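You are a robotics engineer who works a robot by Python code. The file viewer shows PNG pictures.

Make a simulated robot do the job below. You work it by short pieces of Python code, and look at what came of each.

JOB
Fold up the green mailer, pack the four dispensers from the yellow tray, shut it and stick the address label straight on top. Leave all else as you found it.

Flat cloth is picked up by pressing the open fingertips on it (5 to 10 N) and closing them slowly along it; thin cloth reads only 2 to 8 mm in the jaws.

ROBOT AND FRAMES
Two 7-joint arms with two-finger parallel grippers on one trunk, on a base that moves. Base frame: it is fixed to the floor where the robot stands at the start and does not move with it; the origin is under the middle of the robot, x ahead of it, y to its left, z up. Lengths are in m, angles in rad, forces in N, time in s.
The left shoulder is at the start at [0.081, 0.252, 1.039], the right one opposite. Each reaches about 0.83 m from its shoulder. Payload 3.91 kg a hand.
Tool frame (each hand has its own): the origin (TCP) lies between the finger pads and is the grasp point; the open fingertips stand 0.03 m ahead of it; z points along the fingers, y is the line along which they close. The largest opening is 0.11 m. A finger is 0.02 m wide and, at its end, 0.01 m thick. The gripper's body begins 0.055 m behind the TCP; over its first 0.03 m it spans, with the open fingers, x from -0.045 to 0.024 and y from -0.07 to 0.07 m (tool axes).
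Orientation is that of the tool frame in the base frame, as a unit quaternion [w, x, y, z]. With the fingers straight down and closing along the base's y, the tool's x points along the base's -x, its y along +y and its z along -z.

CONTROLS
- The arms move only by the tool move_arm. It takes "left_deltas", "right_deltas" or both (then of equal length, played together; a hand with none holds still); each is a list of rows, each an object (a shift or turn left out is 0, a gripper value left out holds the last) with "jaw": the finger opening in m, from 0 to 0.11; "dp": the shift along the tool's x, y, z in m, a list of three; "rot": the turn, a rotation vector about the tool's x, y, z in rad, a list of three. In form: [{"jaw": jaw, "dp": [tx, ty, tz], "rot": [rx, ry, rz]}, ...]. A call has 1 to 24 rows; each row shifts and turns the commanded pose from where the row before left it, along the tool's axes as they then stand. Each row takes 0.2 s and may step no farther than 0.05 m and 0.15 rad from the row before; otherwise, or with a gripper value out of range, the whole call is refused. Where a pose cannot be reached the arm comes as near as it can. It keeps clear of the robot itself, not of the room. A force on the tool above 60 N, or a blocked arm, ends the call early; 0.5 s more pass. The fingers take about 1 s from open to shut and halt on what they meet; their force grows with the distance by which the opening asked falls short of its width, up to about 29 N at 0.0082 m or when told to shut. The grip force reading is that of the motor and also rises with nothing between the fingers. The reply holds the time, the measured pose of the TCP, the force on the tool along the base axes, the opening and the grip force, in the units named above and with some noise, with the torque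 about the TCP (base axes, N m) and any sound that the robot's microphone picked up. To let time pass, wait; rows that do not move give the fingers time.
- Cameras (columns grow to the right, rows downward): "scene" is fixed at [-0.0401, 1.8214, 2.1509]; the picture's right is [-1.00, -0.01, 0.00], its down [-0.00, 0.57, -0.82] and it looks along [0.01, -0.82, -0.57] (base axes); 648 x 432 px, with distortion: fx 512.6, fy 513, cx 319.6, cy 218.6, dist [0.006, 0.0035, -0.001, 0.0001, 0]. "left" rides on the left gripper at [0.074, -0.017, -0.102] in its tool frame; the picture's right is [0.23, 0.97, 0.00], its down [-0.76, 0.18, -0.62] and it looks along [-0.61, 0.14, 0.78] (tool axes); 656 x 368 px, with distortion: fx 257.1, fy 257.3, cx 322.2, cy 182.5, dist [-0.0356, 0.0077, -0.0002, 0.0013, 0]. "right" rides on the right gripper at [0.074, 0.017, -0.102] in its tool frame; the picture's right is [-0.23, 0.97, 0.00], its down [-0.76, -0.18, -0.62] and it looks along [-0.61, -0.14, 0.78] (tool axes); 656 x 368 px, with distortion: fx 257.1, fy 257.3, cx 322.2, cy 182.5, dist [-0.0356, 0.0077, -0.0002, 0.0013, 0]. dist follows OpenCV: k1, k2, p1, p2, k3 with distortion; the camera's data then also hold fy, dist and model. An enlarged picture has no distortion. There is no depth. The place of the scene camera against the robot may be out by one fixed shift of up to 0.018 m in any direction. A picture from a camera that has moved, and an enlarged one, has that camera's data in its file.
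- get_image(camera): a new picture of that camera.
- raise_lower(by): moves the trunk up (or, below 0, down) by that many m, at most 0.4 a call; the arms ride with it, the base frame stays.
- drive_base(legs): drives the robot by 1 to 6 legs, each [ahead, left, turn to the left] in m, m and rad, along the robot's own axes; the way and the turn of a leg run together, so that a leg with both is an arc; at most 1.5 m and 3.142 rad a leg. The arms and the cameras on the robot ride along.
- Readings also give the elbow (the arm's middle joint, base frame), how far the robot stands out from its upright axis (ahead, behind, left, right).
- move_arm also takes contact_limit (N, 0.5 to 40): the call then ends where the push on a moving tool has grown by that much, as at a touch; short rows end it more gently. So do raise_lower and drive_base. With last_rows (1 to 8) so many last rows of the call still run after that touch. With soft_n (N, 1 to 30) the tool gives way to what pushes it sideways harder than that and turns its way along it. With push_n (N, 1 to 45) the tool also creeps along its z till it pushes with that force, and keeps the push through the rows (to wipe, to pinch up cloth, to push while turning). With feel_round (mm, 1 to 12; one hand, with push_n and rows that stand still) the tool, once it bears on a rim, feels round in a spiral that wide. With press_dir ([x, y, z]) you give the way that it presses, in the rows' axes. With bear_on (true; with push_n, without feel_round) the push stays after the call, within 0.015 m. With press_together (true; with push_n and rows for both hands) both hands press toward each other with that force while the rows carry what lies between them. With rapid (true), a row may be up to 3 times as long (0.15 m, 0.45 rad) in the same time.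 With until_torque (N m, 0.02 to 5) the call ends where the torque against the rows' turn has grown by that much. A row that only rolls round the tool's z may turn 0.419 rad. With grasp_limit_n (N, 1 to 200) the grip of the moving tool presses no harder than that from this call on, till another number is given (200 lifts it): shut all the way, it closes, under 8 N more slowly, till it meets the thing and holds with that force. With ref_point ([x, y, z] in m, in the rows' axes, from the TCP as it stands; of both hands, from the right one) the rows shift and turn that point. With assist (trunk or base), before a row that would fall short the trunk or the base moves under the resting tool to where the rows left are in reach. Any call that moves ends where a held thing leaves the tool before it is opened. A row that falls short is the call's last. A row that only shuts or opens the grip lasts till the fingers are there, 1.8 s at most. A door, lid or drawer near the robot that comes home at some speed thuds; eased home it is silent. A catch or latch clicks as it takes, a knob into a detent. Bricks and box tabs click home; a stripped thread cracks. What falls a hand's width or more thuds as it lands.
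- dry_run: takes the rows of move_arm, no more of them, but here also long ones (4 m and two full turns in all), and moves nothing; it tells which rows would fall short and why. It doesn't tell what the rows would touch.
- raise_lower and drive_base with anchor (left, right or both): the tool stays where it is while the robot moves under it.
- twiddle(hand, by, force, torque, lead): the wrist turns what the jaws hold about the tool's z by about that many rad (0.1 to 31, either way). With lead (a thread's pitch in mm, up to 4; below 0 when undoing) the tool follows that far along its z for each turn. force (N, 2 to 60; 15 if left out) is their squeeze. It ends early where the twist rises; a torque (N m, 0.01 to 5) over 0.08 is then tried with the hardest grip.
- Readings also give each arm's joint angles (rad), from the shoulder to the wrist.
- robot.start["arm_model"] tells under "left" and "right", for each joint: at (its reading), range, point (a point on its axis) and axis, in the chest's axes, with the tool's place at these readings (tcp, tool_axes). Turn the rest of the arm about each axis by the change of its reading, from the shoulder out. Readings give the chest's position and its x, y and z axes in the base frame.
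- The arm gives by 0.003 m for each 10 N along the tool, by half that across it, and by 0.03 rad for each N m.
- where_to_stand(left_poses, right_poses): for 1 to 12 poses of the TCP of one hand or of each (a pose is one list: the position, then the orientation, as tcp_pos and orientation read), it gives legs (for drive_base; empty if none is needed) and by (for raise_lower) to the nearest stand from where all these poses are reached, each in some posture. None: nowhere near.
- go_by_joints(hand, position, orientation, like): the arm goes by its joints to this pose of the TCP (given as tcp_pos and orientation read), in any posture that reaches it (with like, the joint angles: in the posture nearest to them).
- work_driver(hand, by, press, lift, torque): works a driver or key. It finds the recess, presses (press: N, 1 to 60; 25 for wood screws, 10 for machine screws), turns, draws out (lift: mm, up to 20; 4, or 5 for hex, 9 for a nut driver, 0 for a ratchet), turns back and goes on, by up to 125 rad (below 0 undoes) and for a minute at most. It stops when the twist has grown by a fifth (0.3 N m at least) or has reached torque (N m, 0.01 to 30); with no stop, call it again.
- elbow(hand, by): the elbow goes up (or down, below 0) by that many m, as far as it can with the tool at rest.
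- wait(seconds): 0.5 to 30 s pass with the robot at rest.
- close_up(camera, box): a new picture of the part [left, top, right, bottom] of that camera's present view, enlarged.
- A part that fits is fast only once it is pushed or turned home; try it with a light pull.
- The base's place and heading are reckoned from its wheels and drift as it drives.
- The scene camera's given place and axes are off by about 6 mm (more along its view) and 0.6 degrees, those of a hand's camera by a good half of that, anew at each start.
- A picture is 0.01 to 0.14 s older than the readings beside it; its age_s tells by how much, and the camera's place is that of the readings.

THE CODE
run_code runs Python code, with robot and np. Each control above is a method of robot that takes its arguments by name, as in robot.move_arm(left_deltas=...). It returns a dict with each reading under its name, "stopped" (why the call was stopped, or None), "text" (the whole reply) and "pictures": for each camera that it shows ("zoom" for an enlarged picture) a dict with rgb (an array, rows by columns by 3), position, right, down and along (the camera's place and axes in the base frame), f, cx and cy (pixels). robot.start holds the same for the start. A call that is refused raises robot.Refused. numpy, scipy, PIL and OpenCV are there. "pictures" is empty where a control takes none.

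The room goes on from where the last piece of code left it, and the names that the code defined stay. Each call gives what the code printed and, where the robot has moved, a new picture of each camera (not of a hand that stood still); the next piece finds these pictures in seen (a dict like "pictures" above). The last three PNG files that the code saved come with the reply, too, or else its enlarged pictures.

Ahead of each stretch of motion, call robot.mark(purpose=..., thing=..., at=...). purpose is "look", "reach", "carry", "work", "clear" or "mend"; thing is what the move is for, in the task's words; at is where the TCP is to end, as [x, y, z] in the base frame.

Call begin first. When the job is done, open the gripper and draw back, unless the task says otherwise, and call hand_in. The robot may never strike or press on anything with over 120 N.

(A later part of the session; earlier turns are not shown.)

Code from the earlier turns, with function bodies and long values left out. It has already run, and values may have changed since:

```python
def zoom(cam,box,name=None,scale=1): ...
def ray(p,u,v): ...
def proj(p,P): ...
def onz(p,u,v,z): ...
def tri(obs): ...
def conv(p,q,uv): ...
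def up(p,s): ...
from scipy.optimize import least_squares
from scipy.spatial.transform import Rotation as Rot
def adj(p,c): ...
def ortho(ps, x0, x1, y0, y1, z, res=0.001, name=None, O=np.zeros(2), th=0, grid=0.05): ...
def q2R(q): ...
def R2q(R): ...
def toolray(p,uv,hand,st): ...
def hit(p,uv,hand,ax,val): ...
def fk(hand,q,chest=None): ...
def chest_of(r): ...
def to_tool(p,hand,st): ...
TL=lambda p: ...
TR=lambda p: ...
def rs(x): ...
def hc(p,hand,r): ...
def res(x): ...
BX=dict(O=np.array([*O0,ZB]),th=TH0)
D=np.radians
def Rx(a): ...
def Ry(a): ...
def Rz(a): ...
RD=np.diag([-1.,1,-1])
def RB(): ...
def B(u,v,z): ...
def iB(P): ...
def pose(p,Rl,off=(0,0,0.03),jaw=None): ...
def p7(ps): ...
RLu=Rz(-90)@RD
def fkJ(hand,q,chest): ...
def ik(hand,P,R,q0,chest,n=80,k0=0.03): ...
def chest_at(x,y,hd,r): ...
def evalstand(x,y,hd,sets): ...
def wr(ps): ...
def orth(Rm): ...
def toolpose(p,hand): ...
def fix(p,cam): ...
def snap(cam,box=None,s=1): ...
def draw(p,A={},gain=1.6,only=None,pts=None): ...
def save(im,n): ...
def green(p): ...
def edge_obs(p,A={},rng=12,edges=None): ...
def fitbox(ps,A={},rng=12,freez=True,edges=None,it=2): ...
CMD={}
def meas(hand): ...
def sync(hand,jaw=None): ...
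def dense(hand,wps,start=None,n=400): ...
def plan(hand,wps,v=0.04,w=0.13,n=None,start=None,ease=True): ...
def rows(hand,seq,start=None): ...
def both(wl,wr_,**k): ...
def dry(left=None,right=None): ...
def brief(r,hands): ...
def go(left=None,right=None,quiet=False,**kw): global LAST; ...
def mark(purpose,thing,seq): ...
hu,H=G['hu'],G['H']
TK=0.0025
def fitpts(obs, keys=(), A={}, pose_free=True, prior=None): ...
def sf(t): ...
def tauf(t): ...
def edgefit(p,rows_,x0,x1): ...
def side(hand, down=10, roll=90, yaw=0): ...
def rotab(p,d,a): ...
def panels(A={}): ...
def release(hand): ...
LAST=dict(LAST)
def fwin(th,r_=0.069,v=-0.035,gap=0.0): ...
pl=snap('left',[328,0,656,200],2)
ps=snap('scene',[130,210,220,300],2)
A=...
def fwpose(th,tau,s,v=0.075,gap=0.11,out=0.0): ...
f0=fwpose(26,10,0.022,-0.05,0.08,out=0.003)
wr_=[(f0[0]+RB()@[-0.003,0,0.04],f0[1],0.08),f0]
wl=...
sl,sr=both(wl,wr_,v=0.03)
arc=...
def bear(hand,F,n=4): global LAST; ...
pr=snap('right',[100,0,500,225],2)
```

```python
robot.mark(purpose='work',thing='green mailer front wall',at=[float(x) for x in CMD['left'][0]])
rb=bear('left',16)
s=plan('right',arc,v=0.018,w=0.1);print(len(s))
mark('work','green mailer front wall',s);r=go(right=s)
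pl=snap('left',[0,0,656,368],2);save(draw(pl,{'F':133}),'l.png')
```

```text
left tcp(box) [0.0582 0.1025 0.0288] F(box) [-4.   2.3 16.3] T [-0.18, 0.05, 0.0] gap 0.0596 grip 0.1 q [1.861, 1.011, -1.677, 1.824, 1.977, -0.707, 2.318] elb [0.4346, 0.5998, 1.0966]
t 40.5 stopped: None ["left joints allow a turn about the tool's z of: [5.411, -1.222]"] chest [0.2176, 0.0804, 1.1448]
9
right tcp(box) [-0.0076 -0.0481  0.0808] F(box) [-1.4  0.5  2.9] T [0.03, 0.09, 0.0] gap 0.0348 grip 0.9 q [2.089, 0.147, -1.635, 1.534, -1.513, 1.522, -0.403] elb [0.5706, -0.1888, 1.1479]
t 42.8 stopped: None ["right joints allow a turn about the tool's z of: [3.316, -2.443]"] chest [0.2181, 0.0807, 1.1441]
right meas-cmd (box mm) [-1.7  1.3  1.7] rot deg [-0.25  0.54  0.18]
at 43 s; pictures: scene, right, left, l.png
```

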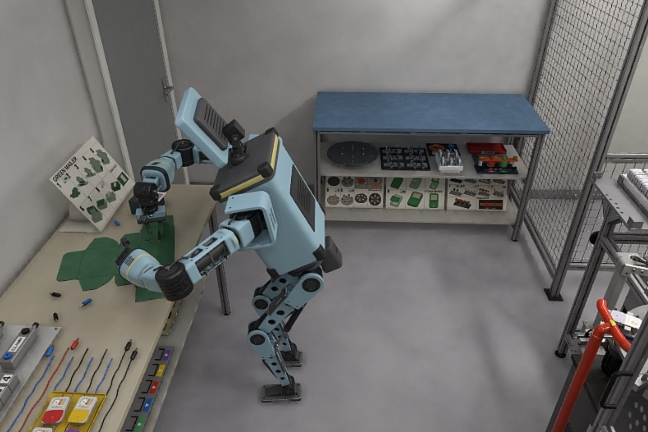

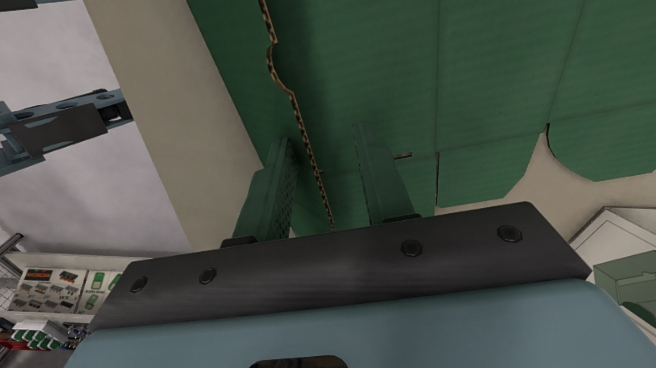

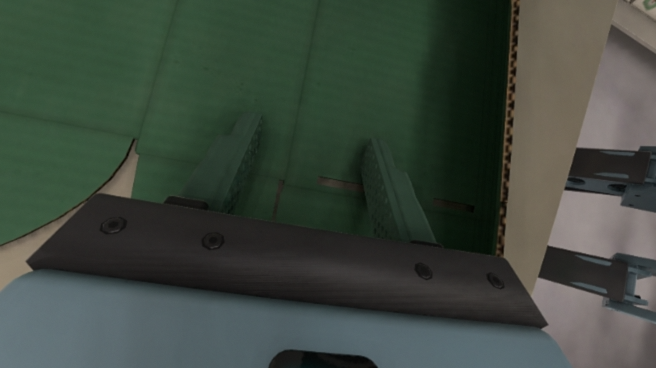

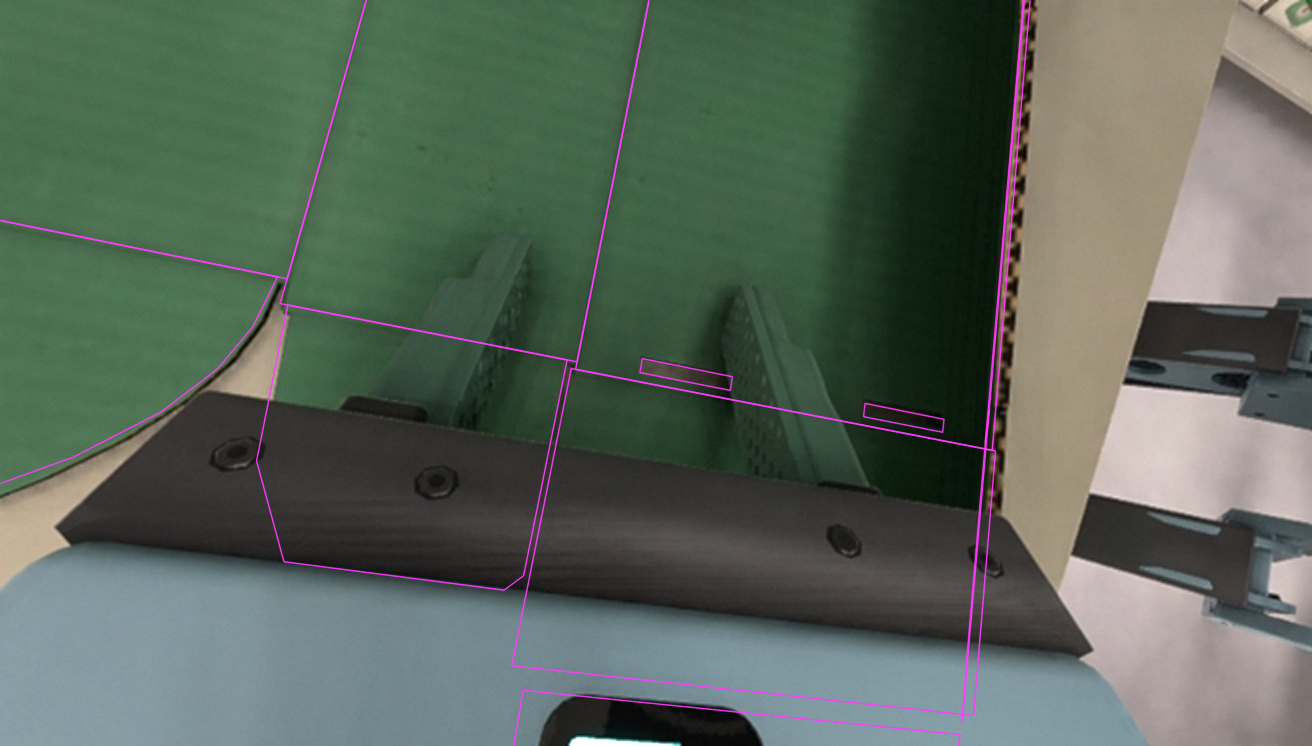

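```python
wp=[fwpose(141,0,0.013,-0.05,0.035)]
s1=plan('right',wp,n=1)
wp=[fwpose(t,0,s_,-0.05,g) for t,s_,g in((125,0.013,0.035),(110,0.015,0.033),(96,0.02,0.026),(88,0.026,0.018))]+[pose((-hu,-0.05,0.054),RLu,jaw=0.008)]
s=s1+plan('right',wp,start=s1[-1],v=0.018);s+=[(s[-1][0],s[-1][1],0.0)]
mark('work','green mailer front wall',s);r=go(right=s)
pr=snap('right',[100,0,500,225],2);save(draw(pr,{'F':90}),'r.png')
```

```text
right tcp(box) [-0.07   -0.0499  0.0822] F(box) [-2.8  1.4  4.6] T [-0.04, 0.08, 0.23] gap 0.0024 grip 29.2 q [2.096, 0.227, -1.627, 1.805, -1.52, 1.52, -0.215] elb [0.567, -0.2155, 1.15]
t 46.4 stopped: None ["right joints allow a turn about the tool's z of: [3.142, -2.793]"] chest [0.2181, 0.0807, 1.1441]
right meas-cmd (box mm) [ 2.2 -0.7 -0.8] rot deg [-0.01  0.41  0.17]
at 46 s; pictures: scene, right, r.png
```

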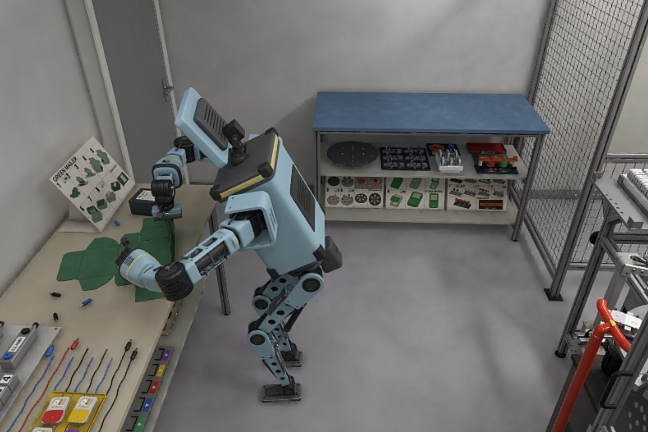

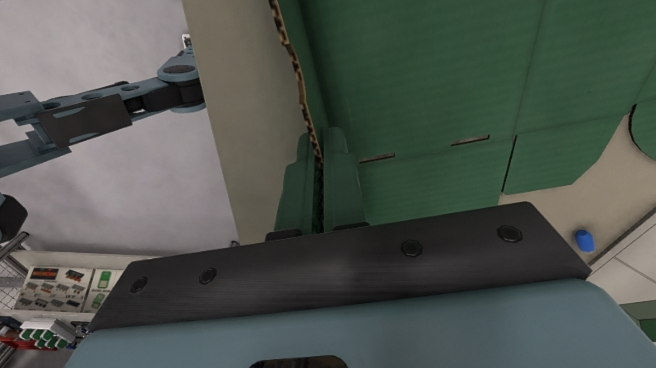

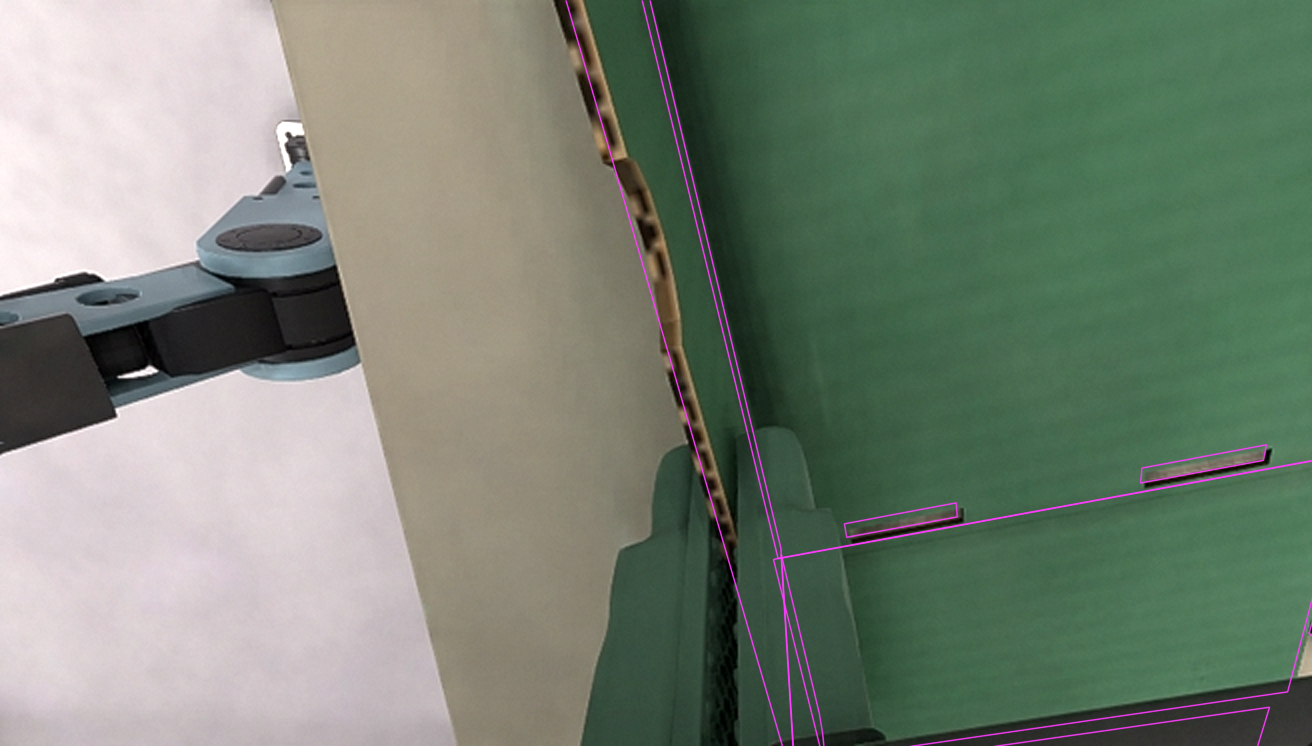

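```python
LAST=dict(LAST);LAST['left_wrist_force']=[0,0,16];release('left')
wl=[pose((0.062,0.09,0.008),side('left',45,90),(-0.01,0,0.03),0.055),pose((0.10,0.15,0.045),side('left',32,90),jaw=0.02),pose((0.135,0.205,0.065),side('left',16,90),jaw=0.0)]
sl=plan('left',wl,v=0.035);print(len(sl))
pin=CMD['right']
def lifted(h,roll):
    c=B(-hu,-0.05,0);Rr=RB()@Rx(roll)@RB().T
    return (c+Rr@(pin[0]-c)+[0,0,h]+RB()@[0.008*h/0.09,0,0],Rr@pin[1],0.0)
sr=plan('right',[lifted(0.03,1),lifted(0.06,5),lifted(0.09,10)],v=0.02)
dry(sl);dry(right=sr)
mark('clear','green mailer bottom',sl);go(sl)
mark('carry','green mailer',sr);go(right=sr)
pl=snap('left',[100,0,560,260],2);ps=snap('scene',[40,190,220,320],2)
save(draw(pl,None),'l.png');save(draw(ps,None),'s.png')
```

```text
7
DRY every row is in reach
DRY every row is in reach
left tcp(box) [0.1365 0.2325 0.0717] F(box) [ 0.2 -0.8  0.5] T [-0.01, -0.01, -0.03] gap 0.0001 grip 23.1 q [1.511, 1.089, -1.222, 1.3, 2.71, -1.143, 1.503] elb [0.3998, 0.6153, 1.0504]
t 48.8 stopped: None ["left joints allow a turn about the tool's z of: [4.887, -1.571]"] chest [0.2197, 0.0812, 1.1428]
left meas-cmd (box mm) [ 3.5 -1.3 -1.6] rot deg [ 0.48  0.41 -0.42]
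right tcp(box) [-0.0611 -0.0649  0.1714] F(box) [ 0.5  0.3 -0.8] T [-0.03, -0.03, 0.0] gap 0.0024 grip 29.3 q [2.162, 0.34, -1.445, 1.81, -1.365, 1.546, -0.293] elb [0.5586, -0.2547, 1.1765]
t 51.0 stopped: None ["right joints allow a turn about the tool's z of: [3.84, -2.618]"] chest [0.2201, 0.0813, 1.1427]
right meas-cmd (box mm) [ 3.5 -0.9 -2.3] rot deg [-0.31  0.34 -0.08]
at 51 s; pictures: scene, right, left, l.png, s.png
```

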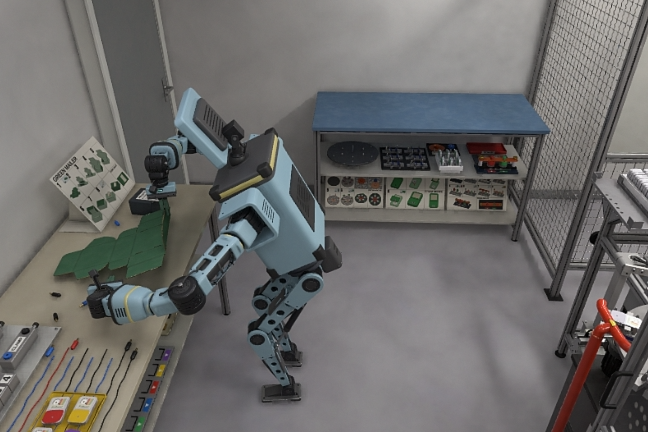

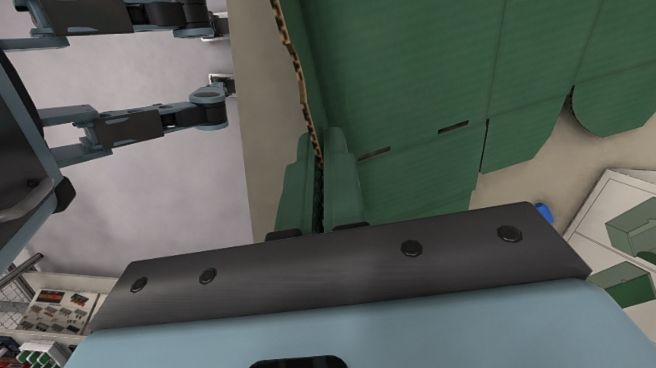

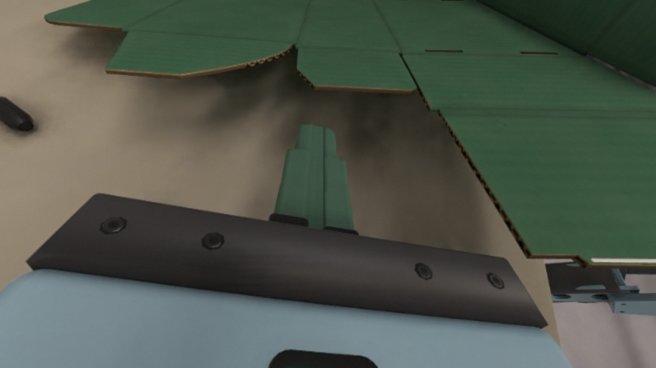

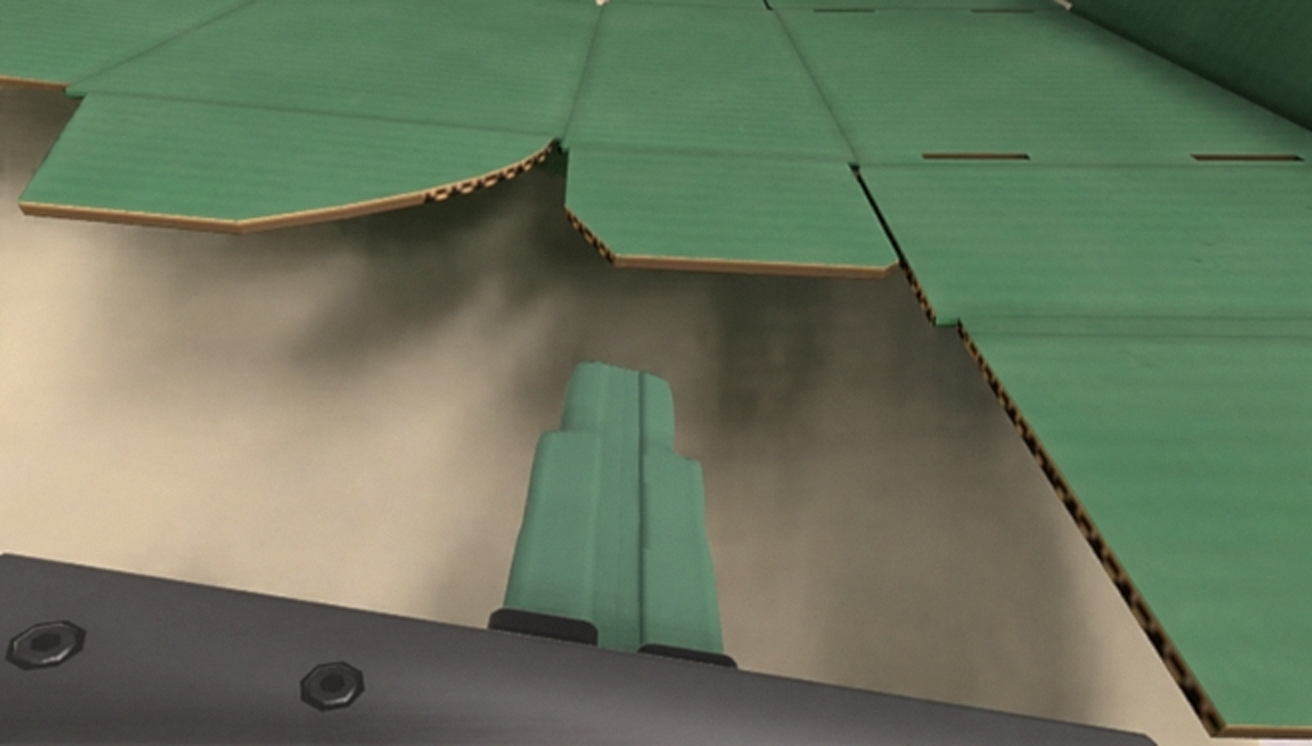

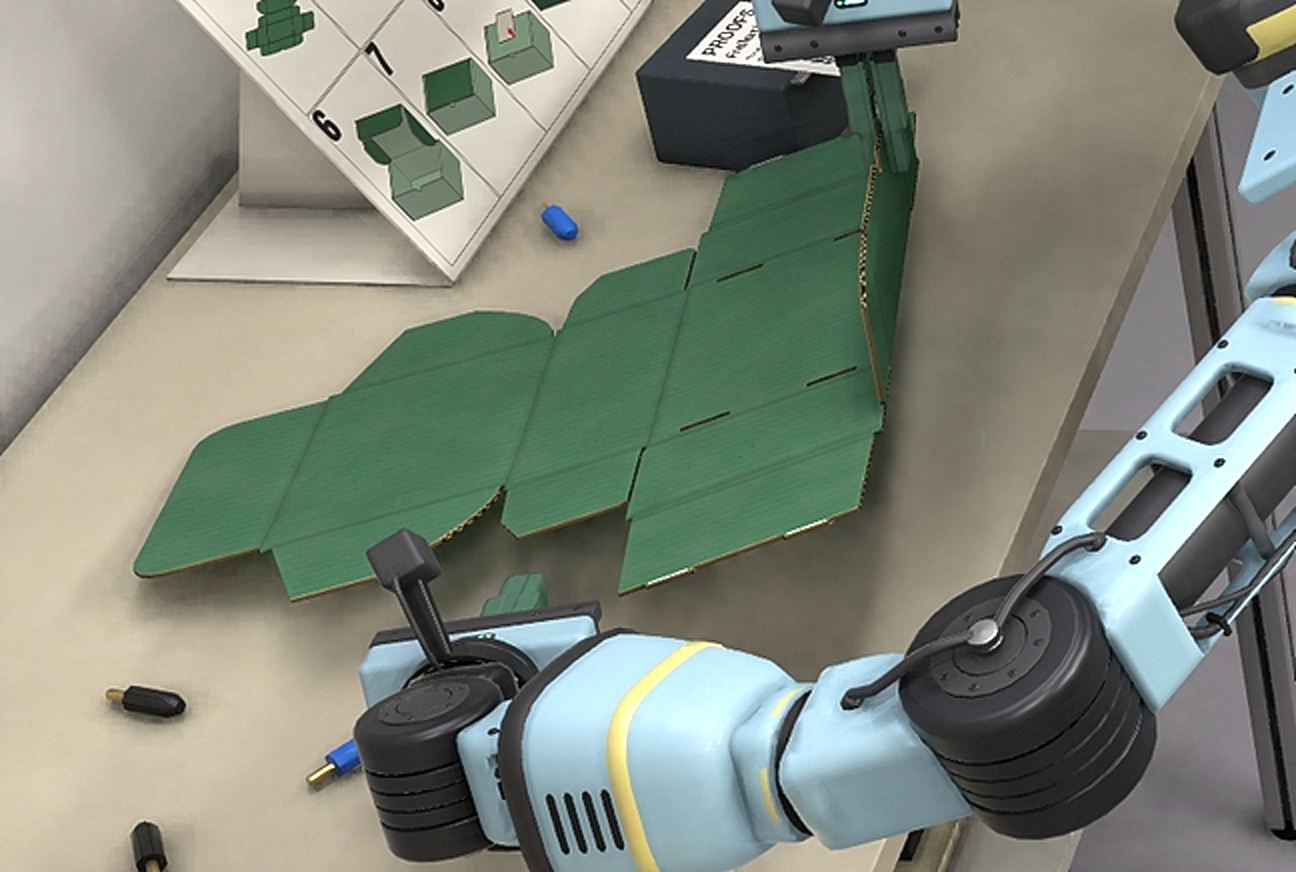

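```python
for n,a,b in(('eartip back',(614,256),(517,534)),('eartip front',(884,267),(621,502)),('wall corner',(566,150),(502,491)),('hinge',(853,163),(642,448)),('wing corner',(1224,727),(620,592))):
    X,e=tri([(pl,*a),(ps,*b)]);print(n,iB(X),np.round(e,4))
def fit3(obs,A,keys):
    def f(x):
        a=dict(A);a.update(zip(keys,x[6:]));Pn=panels(a);R=Rot.from_rotvec(x[3:6]).as_matrix();r=[]
        for p,k,i,uv in obs:
            X=Pn[k][i] if isinstance(i,int) else np.mean([Pn[k][j] for j in i],0);W=B(*(R@X+x[:3]))
            r+=list((proj(p,W)[0]-uv)/p['f']*np.linalg.norm(W-p['position'])*1000*(1 if p['f']<1500 else 0.4))
        return np.array(r)
    s=least_squares(f,np.r_[0,0,.07,.17,.25,0,[A.get(k,0) for k in keys]]);a=dict(A);a.update(zip(keys,s.x[6:]));R=Rot.from_rotvec(s.x[3:6]).as_matrix()
    print(s.x,s.fun.round(1));return {k:P@R.T+s.x[:3] for k,P in panels(a).items()}
Pn=fit3([(pl,'EBl',3,(614,256)),(pl,'EBl',2,(884,267)),(pl,'B',2,(566,150)),(pl,'slot1l',(0,1,2,3),(976,156)),(pl,'slot-1l',(0,1,2,3),(1247,158)),(pl,'slot1r',(0,1,2,3),(845,10)),(pl,'Dl',5,(240,221)),(pl,'Dl',6,(19,201)),(pl,'Il',2,(1224,727)),
 (ps,'EBl',3,(517,534)),(ps,'slot1l',(0,1,2,3),(705,422)),(ps,'slot-1l',(0,1,2,3),(831,376)),(ps,'slot1r',(0,1,2,3),(740,273)),(ps,'Dl',6,(292,598)),(ps,'Il',2,(620,592))],{},['B','L','Sl'])
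print(Pn['EBl'],Pn['B'],Pn['Il'])
```

```text
eartip back [0.1438 0.1705 0.0757] [0.0006 0.0006]
eartip front [0.0862 0.1696 0.0879] [0.0003 0.0003]
wall corner [0.1598 0.1166 0.0668] [0.0005 0.0005]
hinge [0.0819 0.1099 0.0798] [0.0001 0.0001]
wing corner [0.073  0.2764 0.1089] [0.0008 0.0008]
[ 0.01   -0.      0.0786  0.1668  0.237   0.0194  1.4077  4.0115 -0.4367] [ 0.8  0.5  0.4  0.  -0.9 -0.5  0.4 -0.  -0.1 -0.1 -0.   0.2 -0.6  0.3  0.5 -0.2 -0.1 -0.3  0.1  0.7 -0.1 -0.3  0.   0.2 -0.1 -0.3 -0.4 -0.3 -0.3
  0.6]
[[0.0824 0.1056 0.0788]
 [0.0825 0.1675 0.0893]
 [0.0869 0.1721 0.0891]
 [0.1431 0.1741 0.0771]
 [0.1558 0.1504 0.0703]
 [0.1587 0.1083 0.0626]] [[ 0.0794 -0.1     0.0447]
 [ 0.0795  0.1055  0.0794]
 [ 0.1606  0.1084  0.0621]
 [ 0.1605 -0.0971  0.0274]] [[-0.0566  0.1917  0.1267]
 [ 0.0765  0.197   0.0949]
 [ 0.0735  0.2769  0.1086]
 [-0.0538  0.2718  0.139 ]]
at 51 s; pictures: none, as the robot has not moved
```

```python
sl=plan('left',[pose((0.139,0.185,0.052),side('left',13,90)),pose((0.14,0.14,0.048),side('left',12,90)),pose((0.14,0.095,0.048),side('left',12,90))],v=0.025)
dry(sl);mark('reach','green mailer back wall',sl);go(sl)
pl=snap('left',[100,0,560,260],2);ps=snap('scene',[60,220,180,310],2)
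save(draw(pl,None),'l.png');save(draw(ps,None),'s.png')
```

```text
DRY every row is in reach
left tcp(box) [0.1408 0.1226 0.0525] F(box) [ 0.4  1.5 -0.4] T [-0.02, -0.03, -0.07] gap 0.0001 grip 23.0 q [1.309, 0.848, -0.932, 1.344, 2.464, -1.002, 1.648] elb [0.4271, 0.5638, 0.988]
t 52.8 stopped: None ["left joints allow a turn about the tool's z of: [4.887, -1.571]"] chest [0.2184, 0.0811, 1.1437]
left meas-cmd (box mm) [ 2.2 -1.5 -0.8] rot deg [ 0.46  0.34 -0.16]
at 53 s; pictures: scene, left, l.png, s.png
```

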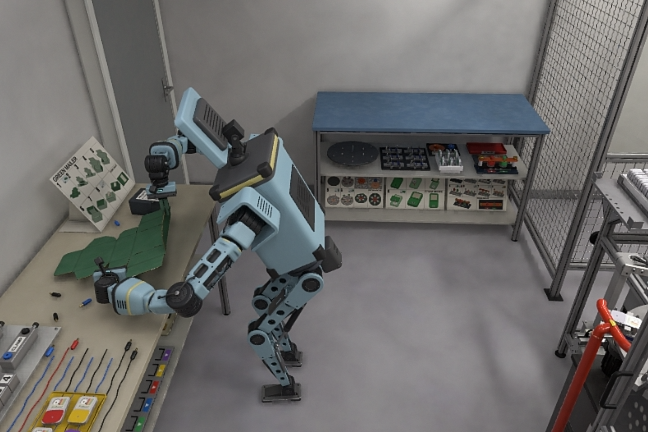

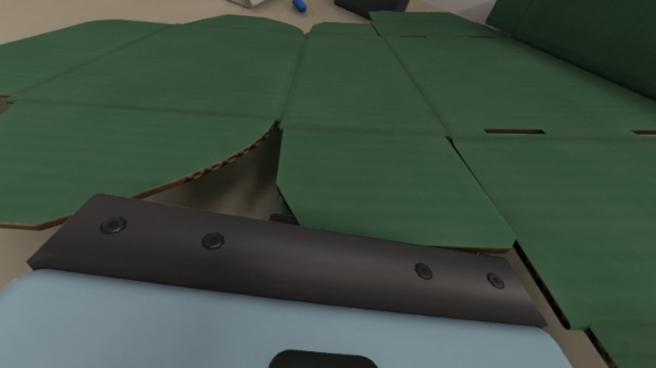

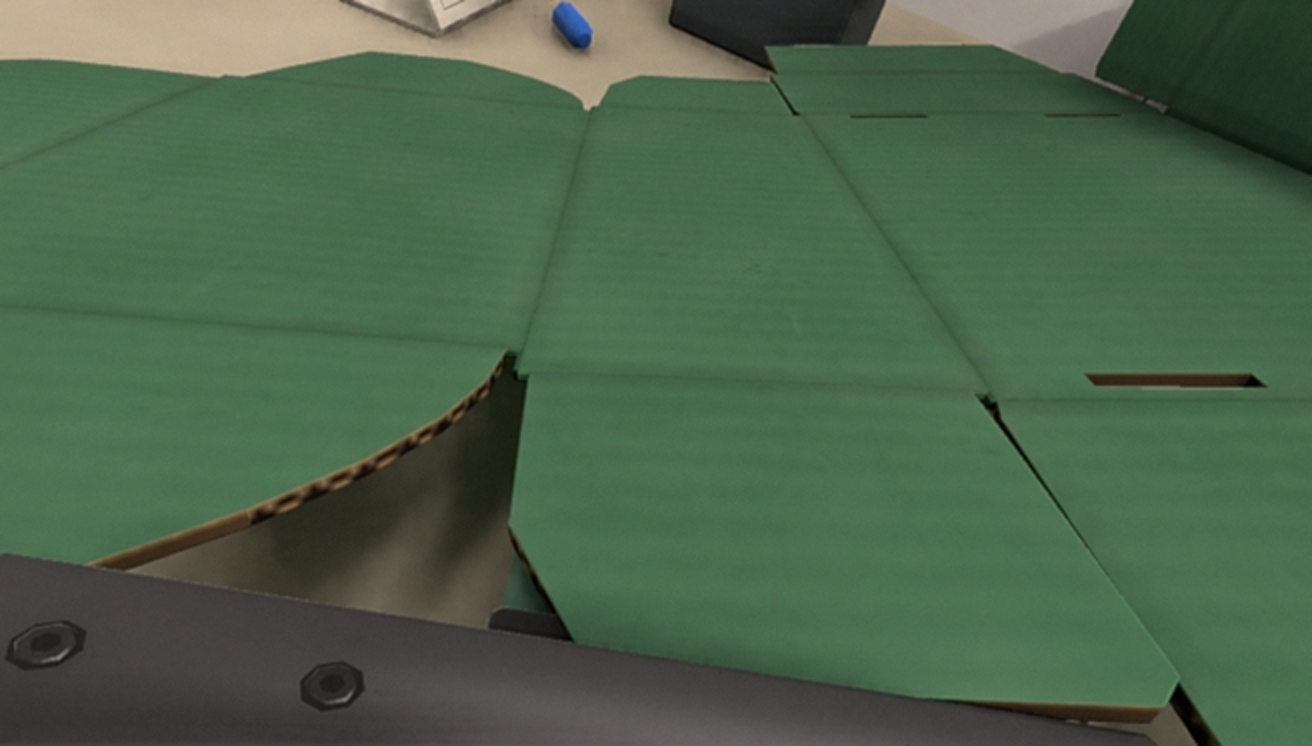

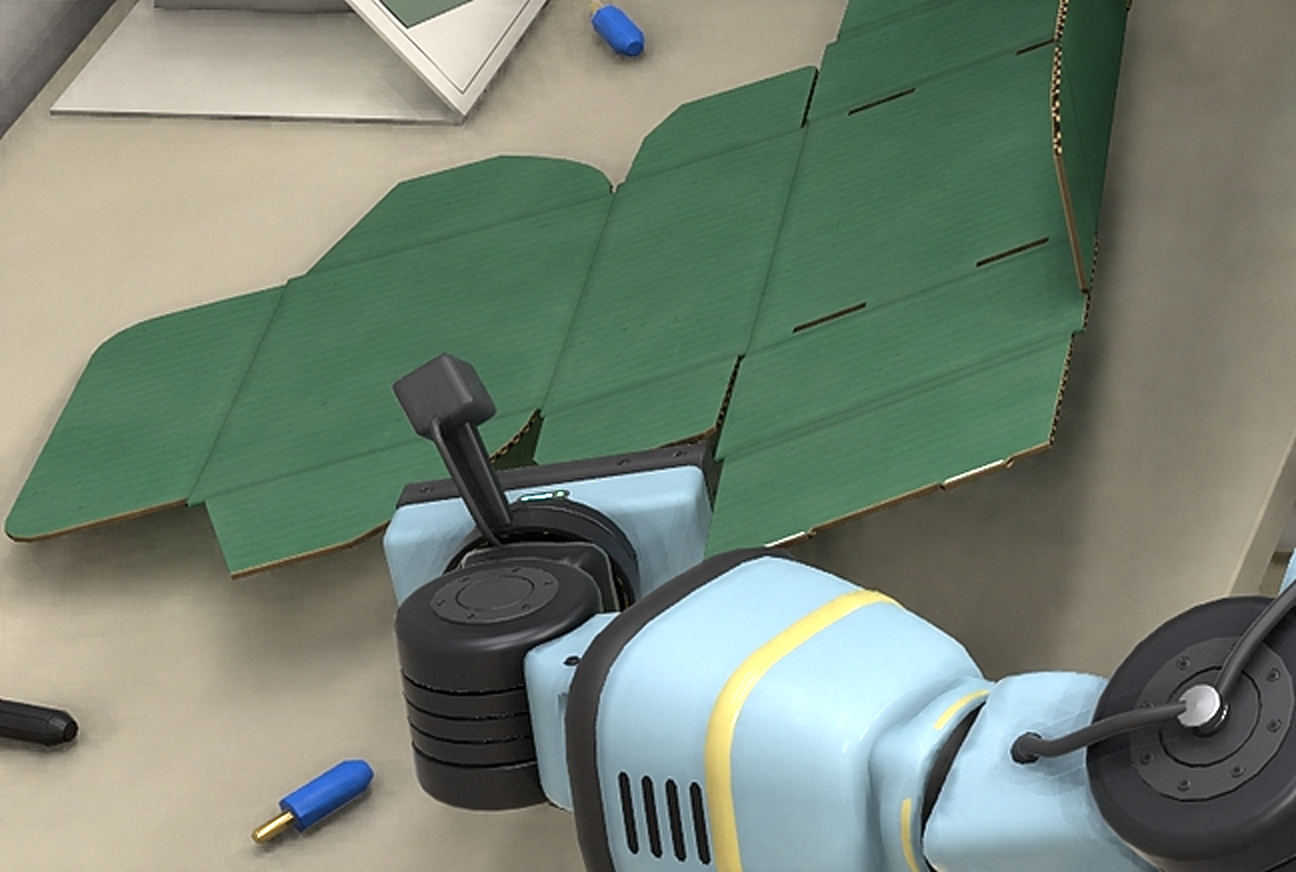

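```python
def setdown(f):
    h=0.09*(1-f);c=B(-hu,-0.05,0);Rr=RB()@Rx(10*(1-f))@Ry(-6*f)@RB().T
    return (c+Rr@(pin[0]-c)+[0,0,h+0.001*f]+RB()@[0.008*(1-f)+0.003*f,0.015*f,0],Rr@pin[1],0.0)
fs=[0.06,0.2,0.38,0.56,0.74,0.9,1.0]
sr=[setdown(f) for f in fs]
sl=[pose((0.14-0.005*f,0.095+0.012*f,0.048-0.016*f),side('left',12+6*f,90),jaw=0.0) for f in fs]
dry(sl,sr);mark('carry','green mailer',sr);go(sl,sr)
BX['O']=B(0.003,0.015,0)
pl=snap('left',[0,0,656,368],2);ps=snap('scene',[50,200,200,310],2)
save(draw(pl,{'tip':10,'F':94}),'l.png');save(draw(ps,{'tip':10,'F':94}),'s.png')
```

```text
DRY every row is in reach
left tcp(box) [0.1343 0.1352 0.0407] F(box) [-0.7 -0.6 -1.9] T [-0.03, -0.02, 0.01] gap 0.0001 grip 22.5 q [1.328, 0.888, -0.977, 1.372, 2.393, -1.004, 1.696] elb [0.4202, 0.5738, 0.9986]
right tcp(box) [-0.0749 -0.0349  0.084 ] F(box) [-0.1  0.4  1.2] T [0.18, -0.06, -0.05] gap 0.0024 grip 29.0 q [2.107, 0.208, -1.639, 1.883, -1.628, 1.48, -0.101] elb [0.5688, -0.2107, 1.1536]
t 55.4 stopped: None ["left joints allow a turn about the tool's z of: [4.887, -1.571]", "right joints allow a turn about the tool's z of: [3.142, -2.793]"] chest [0.2199, 0.0811, 1.1468]
left meas-cmd (box mm) [ 0.4 -0.5  0.4] rot deg [ 0.35  0.47 -0.51]
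right meas-cmd (box mm) [ 2.3 -2.  -0.7] rot deg [ 0.38  0.17 -0.27]
at 55 s; pictures: scene, right, left, l.png, s.png
```

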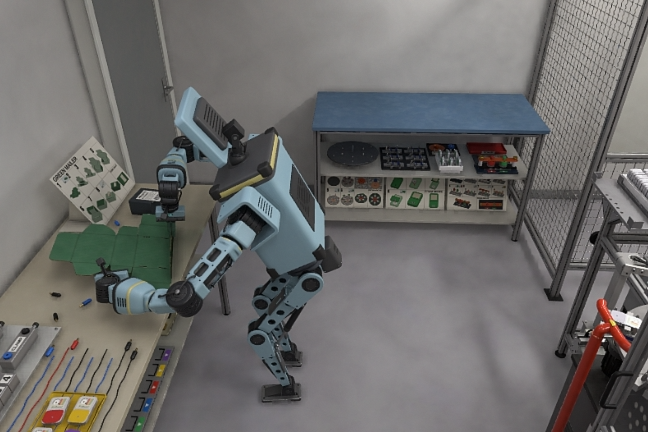

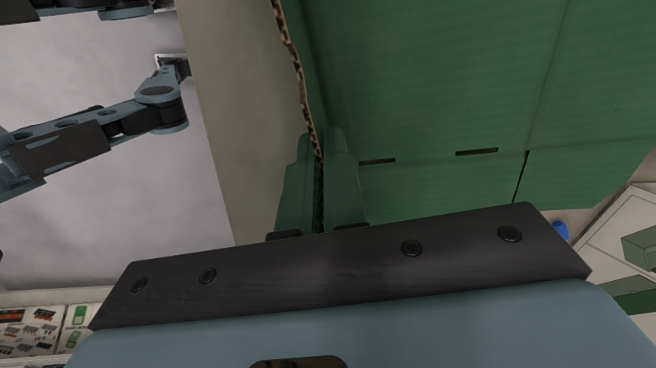

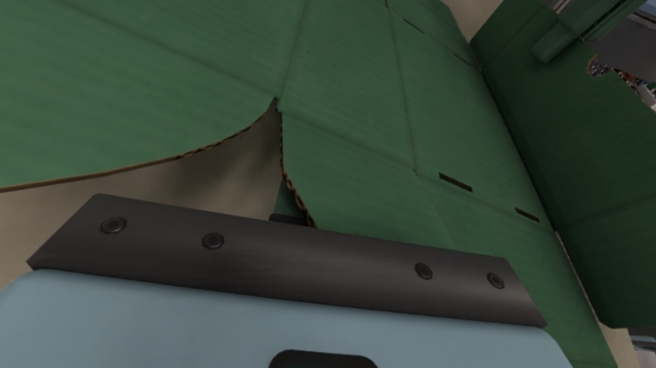

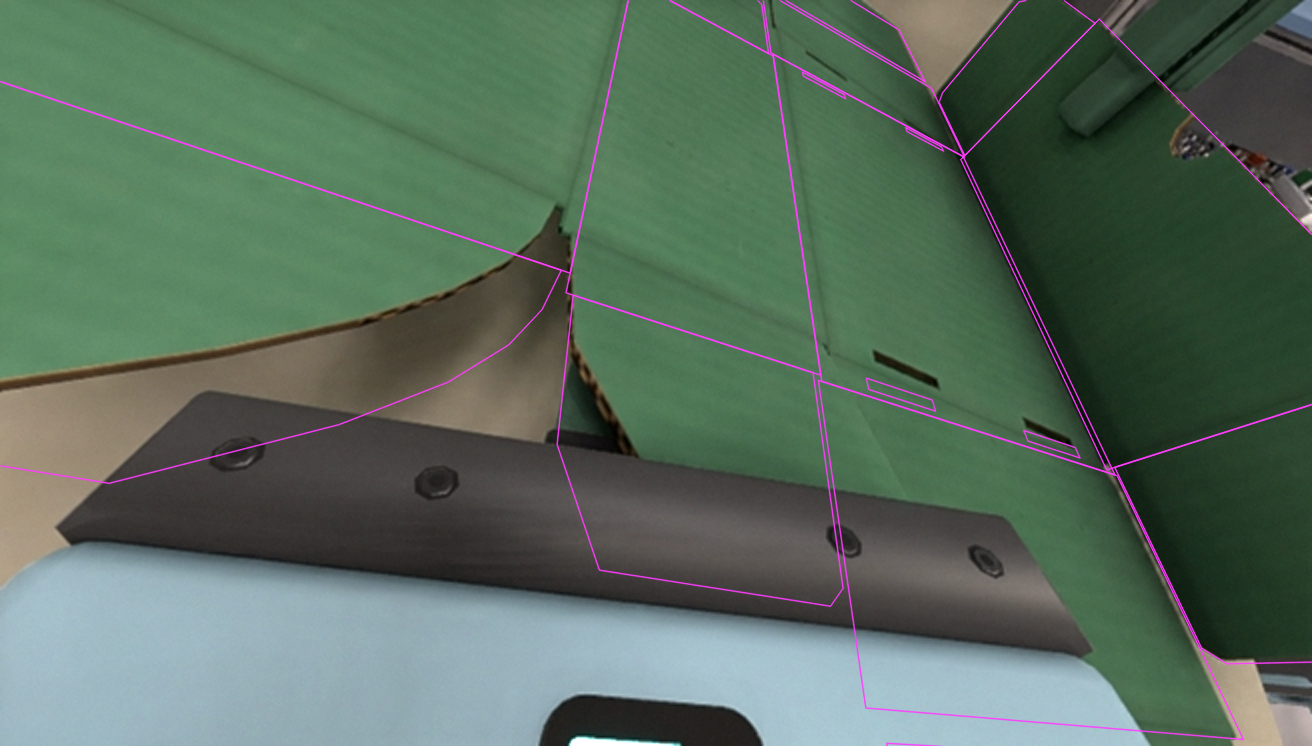

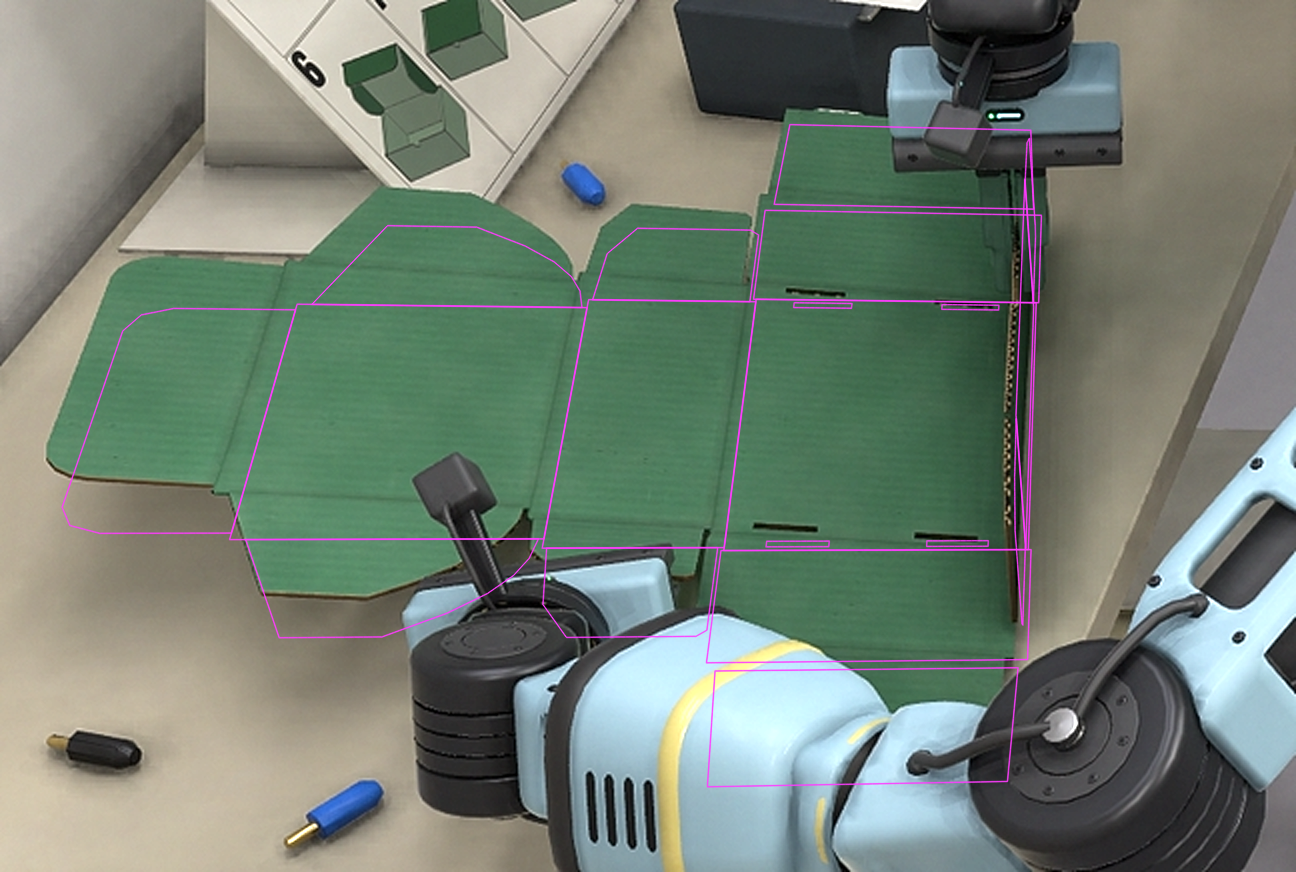

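```python
c=CMD['right'];RH=Ry(-20)@RD
s=[(c[0],c[1],0.03),(c[0]+[0,0,0.002],c[1],0.06)]
wp=[(c[0]+[0,0,0.02],c[1],0.085),pose((-0.07,-0.04,0.10),Rz(-75)@RD,jaw=0.09),pose((-0.03,0.0,0.10),Ry(-10)@Rz(-25)@RD),pose((-0.018,0.015,0.04),RH,(0.01,0,0.03))]
s+=plan('right',wp,start=s[-1],v=0.03,w=0.145);print(len(s));dry(right=s)
mark('reach','green mailer bottom',s);go(right=s)
pl=snap('left',[0,0,656,368],2);ps=snap('scene',[50,200,200,310],2)
save(draw(pl,{'tip':14,'F':72}),'l.png');save(draw(ps,{'tip':14,'F':72}),'s.png')
```

```text
16
DRY every row is in reach
right tcp(box) [-0.0166  0.0139  0.0668] F(box) [-1.   0.8 -0.8] T [0.0, 0.01, 0.0] gap 0.0901 grip 0.0 q [2.103, -0.005, -1.714, 1.672, -1.868, 1.393, -1.632] elb [0.5685, -0.1411, 1.1543]
t 59.4 stopped: None ["right joints allow a turn about the tool's z of: [5.061, -1.396]"] chest [0.22, 0.0811, 1.1468]
right meas-cmd (box mm) [ 3.  -1.3 -4.4] rot deg [-0.09  0.32 -0.03]
at 59 s; pictures: scene, right, l.png, s.png
```

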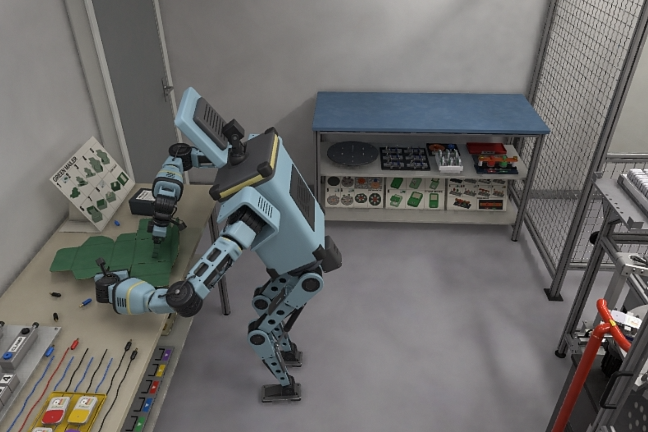

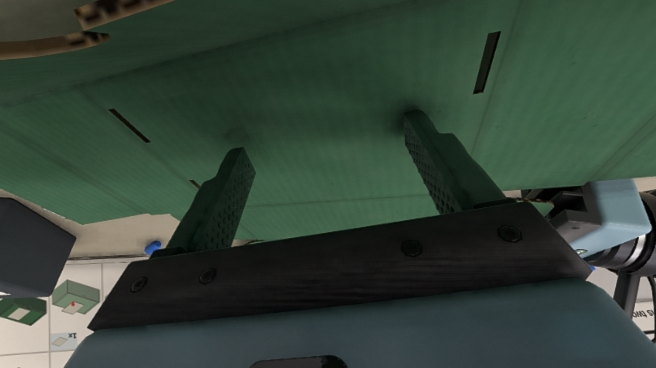

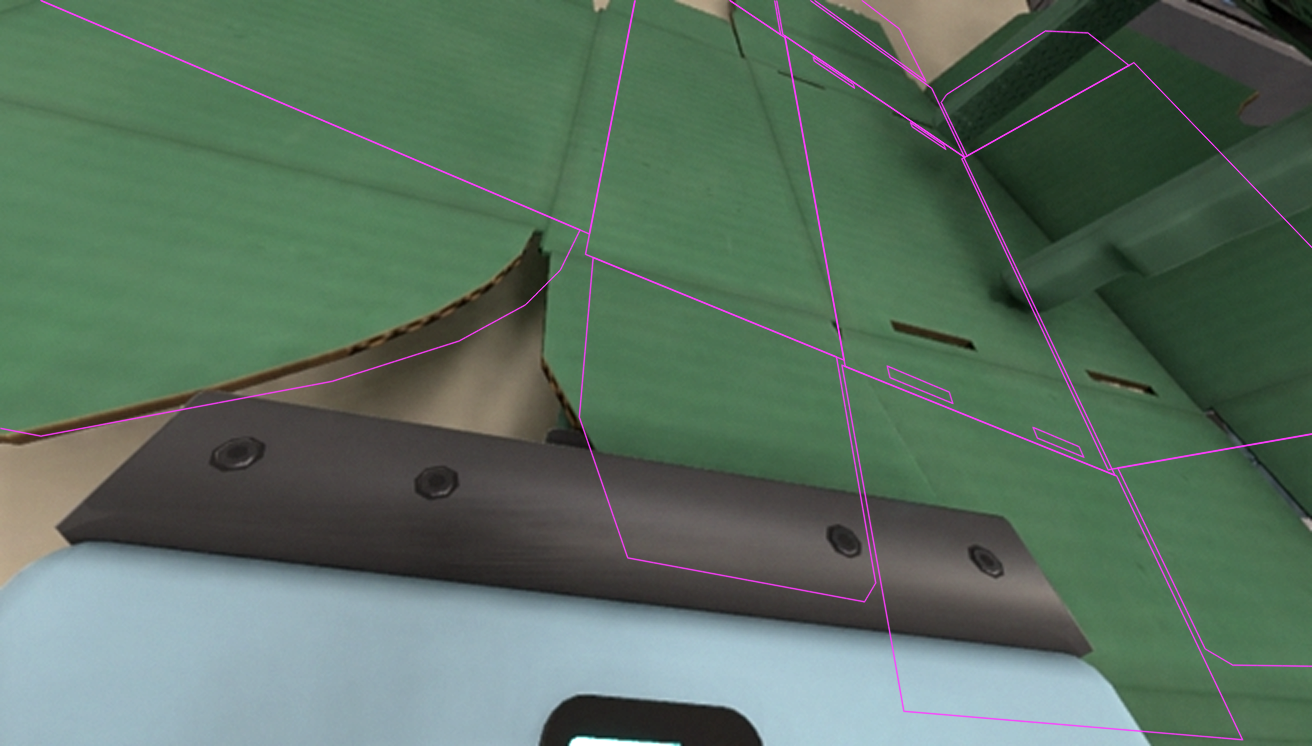

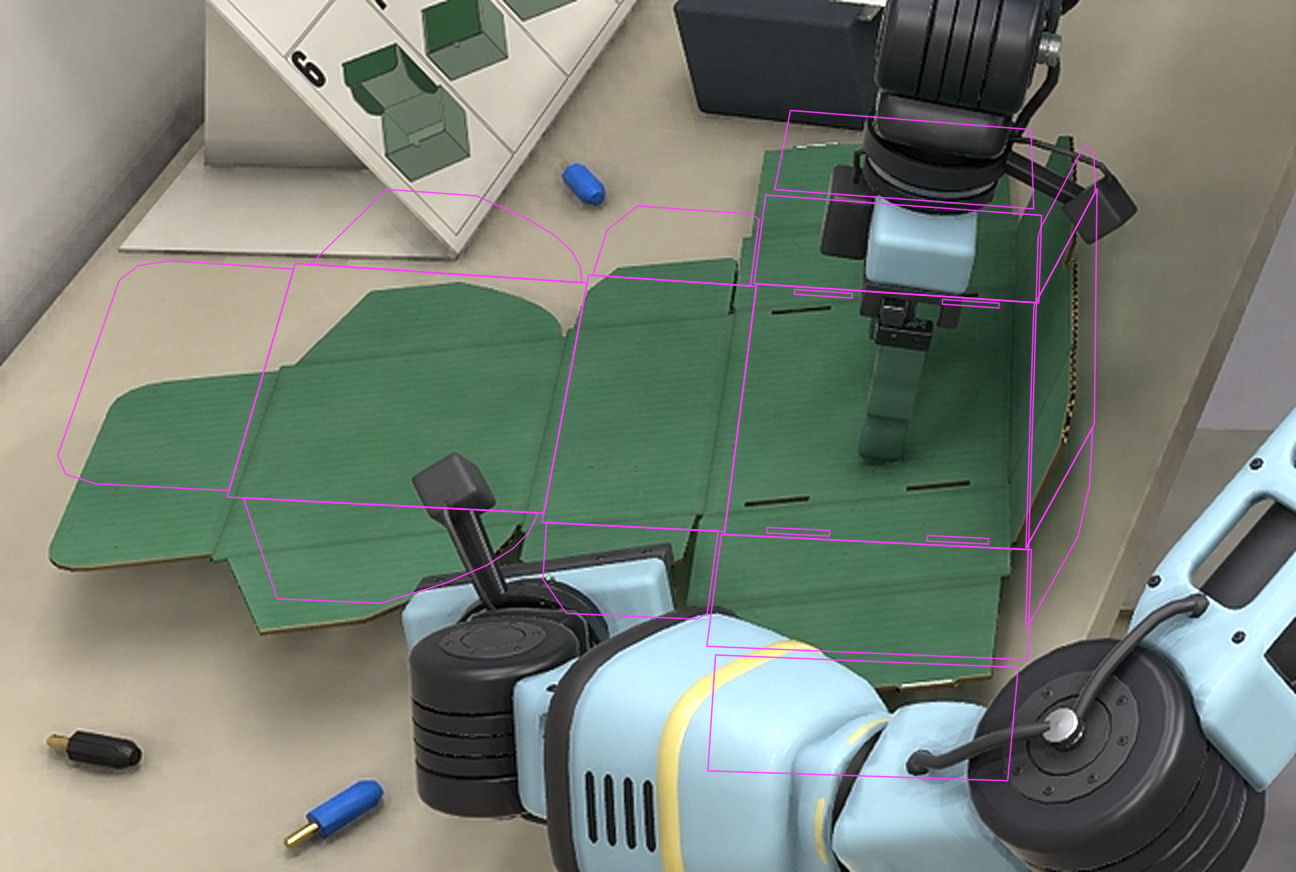

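```python
pr=snap('right',[0,0,656,368],2)
Pn=fit3([(pl,'B',2,(548,252)),(pl,'slot1l',(0,1,2,3),(933,335)),(pl,'slot-1l',(0,1,2,3),(1121,382)),(pl,'slot1r',(0,1,2,3),(802,79)),(pl,'EBl',4,(546,358)),
 (ps,'slot1l',(0,1,2,3),(777,501)),(ps,'slot-1l',(0,1,2,3),(938,486)),(ps,'slot1r',(0,1,2,3),(801,311)),(ps,'Dl',6,(261,631)),(ps,'Dr',6,(369,291)),(ps,'Ir',2,(764,151))],{},['B','L'])
print(Pn['base'],Pn['EBl'],Pn['B'],Pn['Il'])
for h in('left','right'):
    t,R=meas(h);print(h,iB(t+0.03*R[:,2]),iB(CMD[h][0]+0.03*CMD[h][1][:,2]))
```

```text
[ 0.0064 -0.0066  0.0279  0.1278 -0.06    0.0289  1.5234 -4.5825] [-0.  -3.2  0.2  0.1 -0.9 -0.4  0.6 -0.7 -0.5  4.3  0.2 -0.5 -0.  -0.7  0.  -1.4  0.6 -0.1  0.7 -0.2  0.7  3.4]
[[-0.0615 -0.1139  0.01  ]
 [-0.0684  0.0972  0.037 ]
 [ 0.0743  0.1008  0.0458]
 [ 0.0812 -0.1104  0.0188]] [[0.0773 0.0986 0.0458]
 [0.0752 0.1609 0.0537]
 [0.0796 0.1654 0.0547]
 [0.1368 0.1666 0.0597]
 [0.1506 0.1426 0.0578]
 [0.155  0.1003 0.0526]] [[ 0.0811 -0.1081  0.0191]
 [ 0.0743  0.0985  0.0455]
 [ 0.157   0.1003  0.0528]
 [ 0.1638 -0.1063  0.0264]] [[-0.0684  0.187   0.0486]
 [ 0.0683  0.1905  0.057 ]
 [ 0.0627  0.2707  0.0671]
 [-0.068   0.2674  0.059 ]]
left [0.1321 0.0914 0.0322] [0.132 0.092 0.032]
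right [-0.0058  0.0136  0.039 ] [-0.0086  0.015   0.0434]
at 59 s; pictures: 194_zoom.png
```

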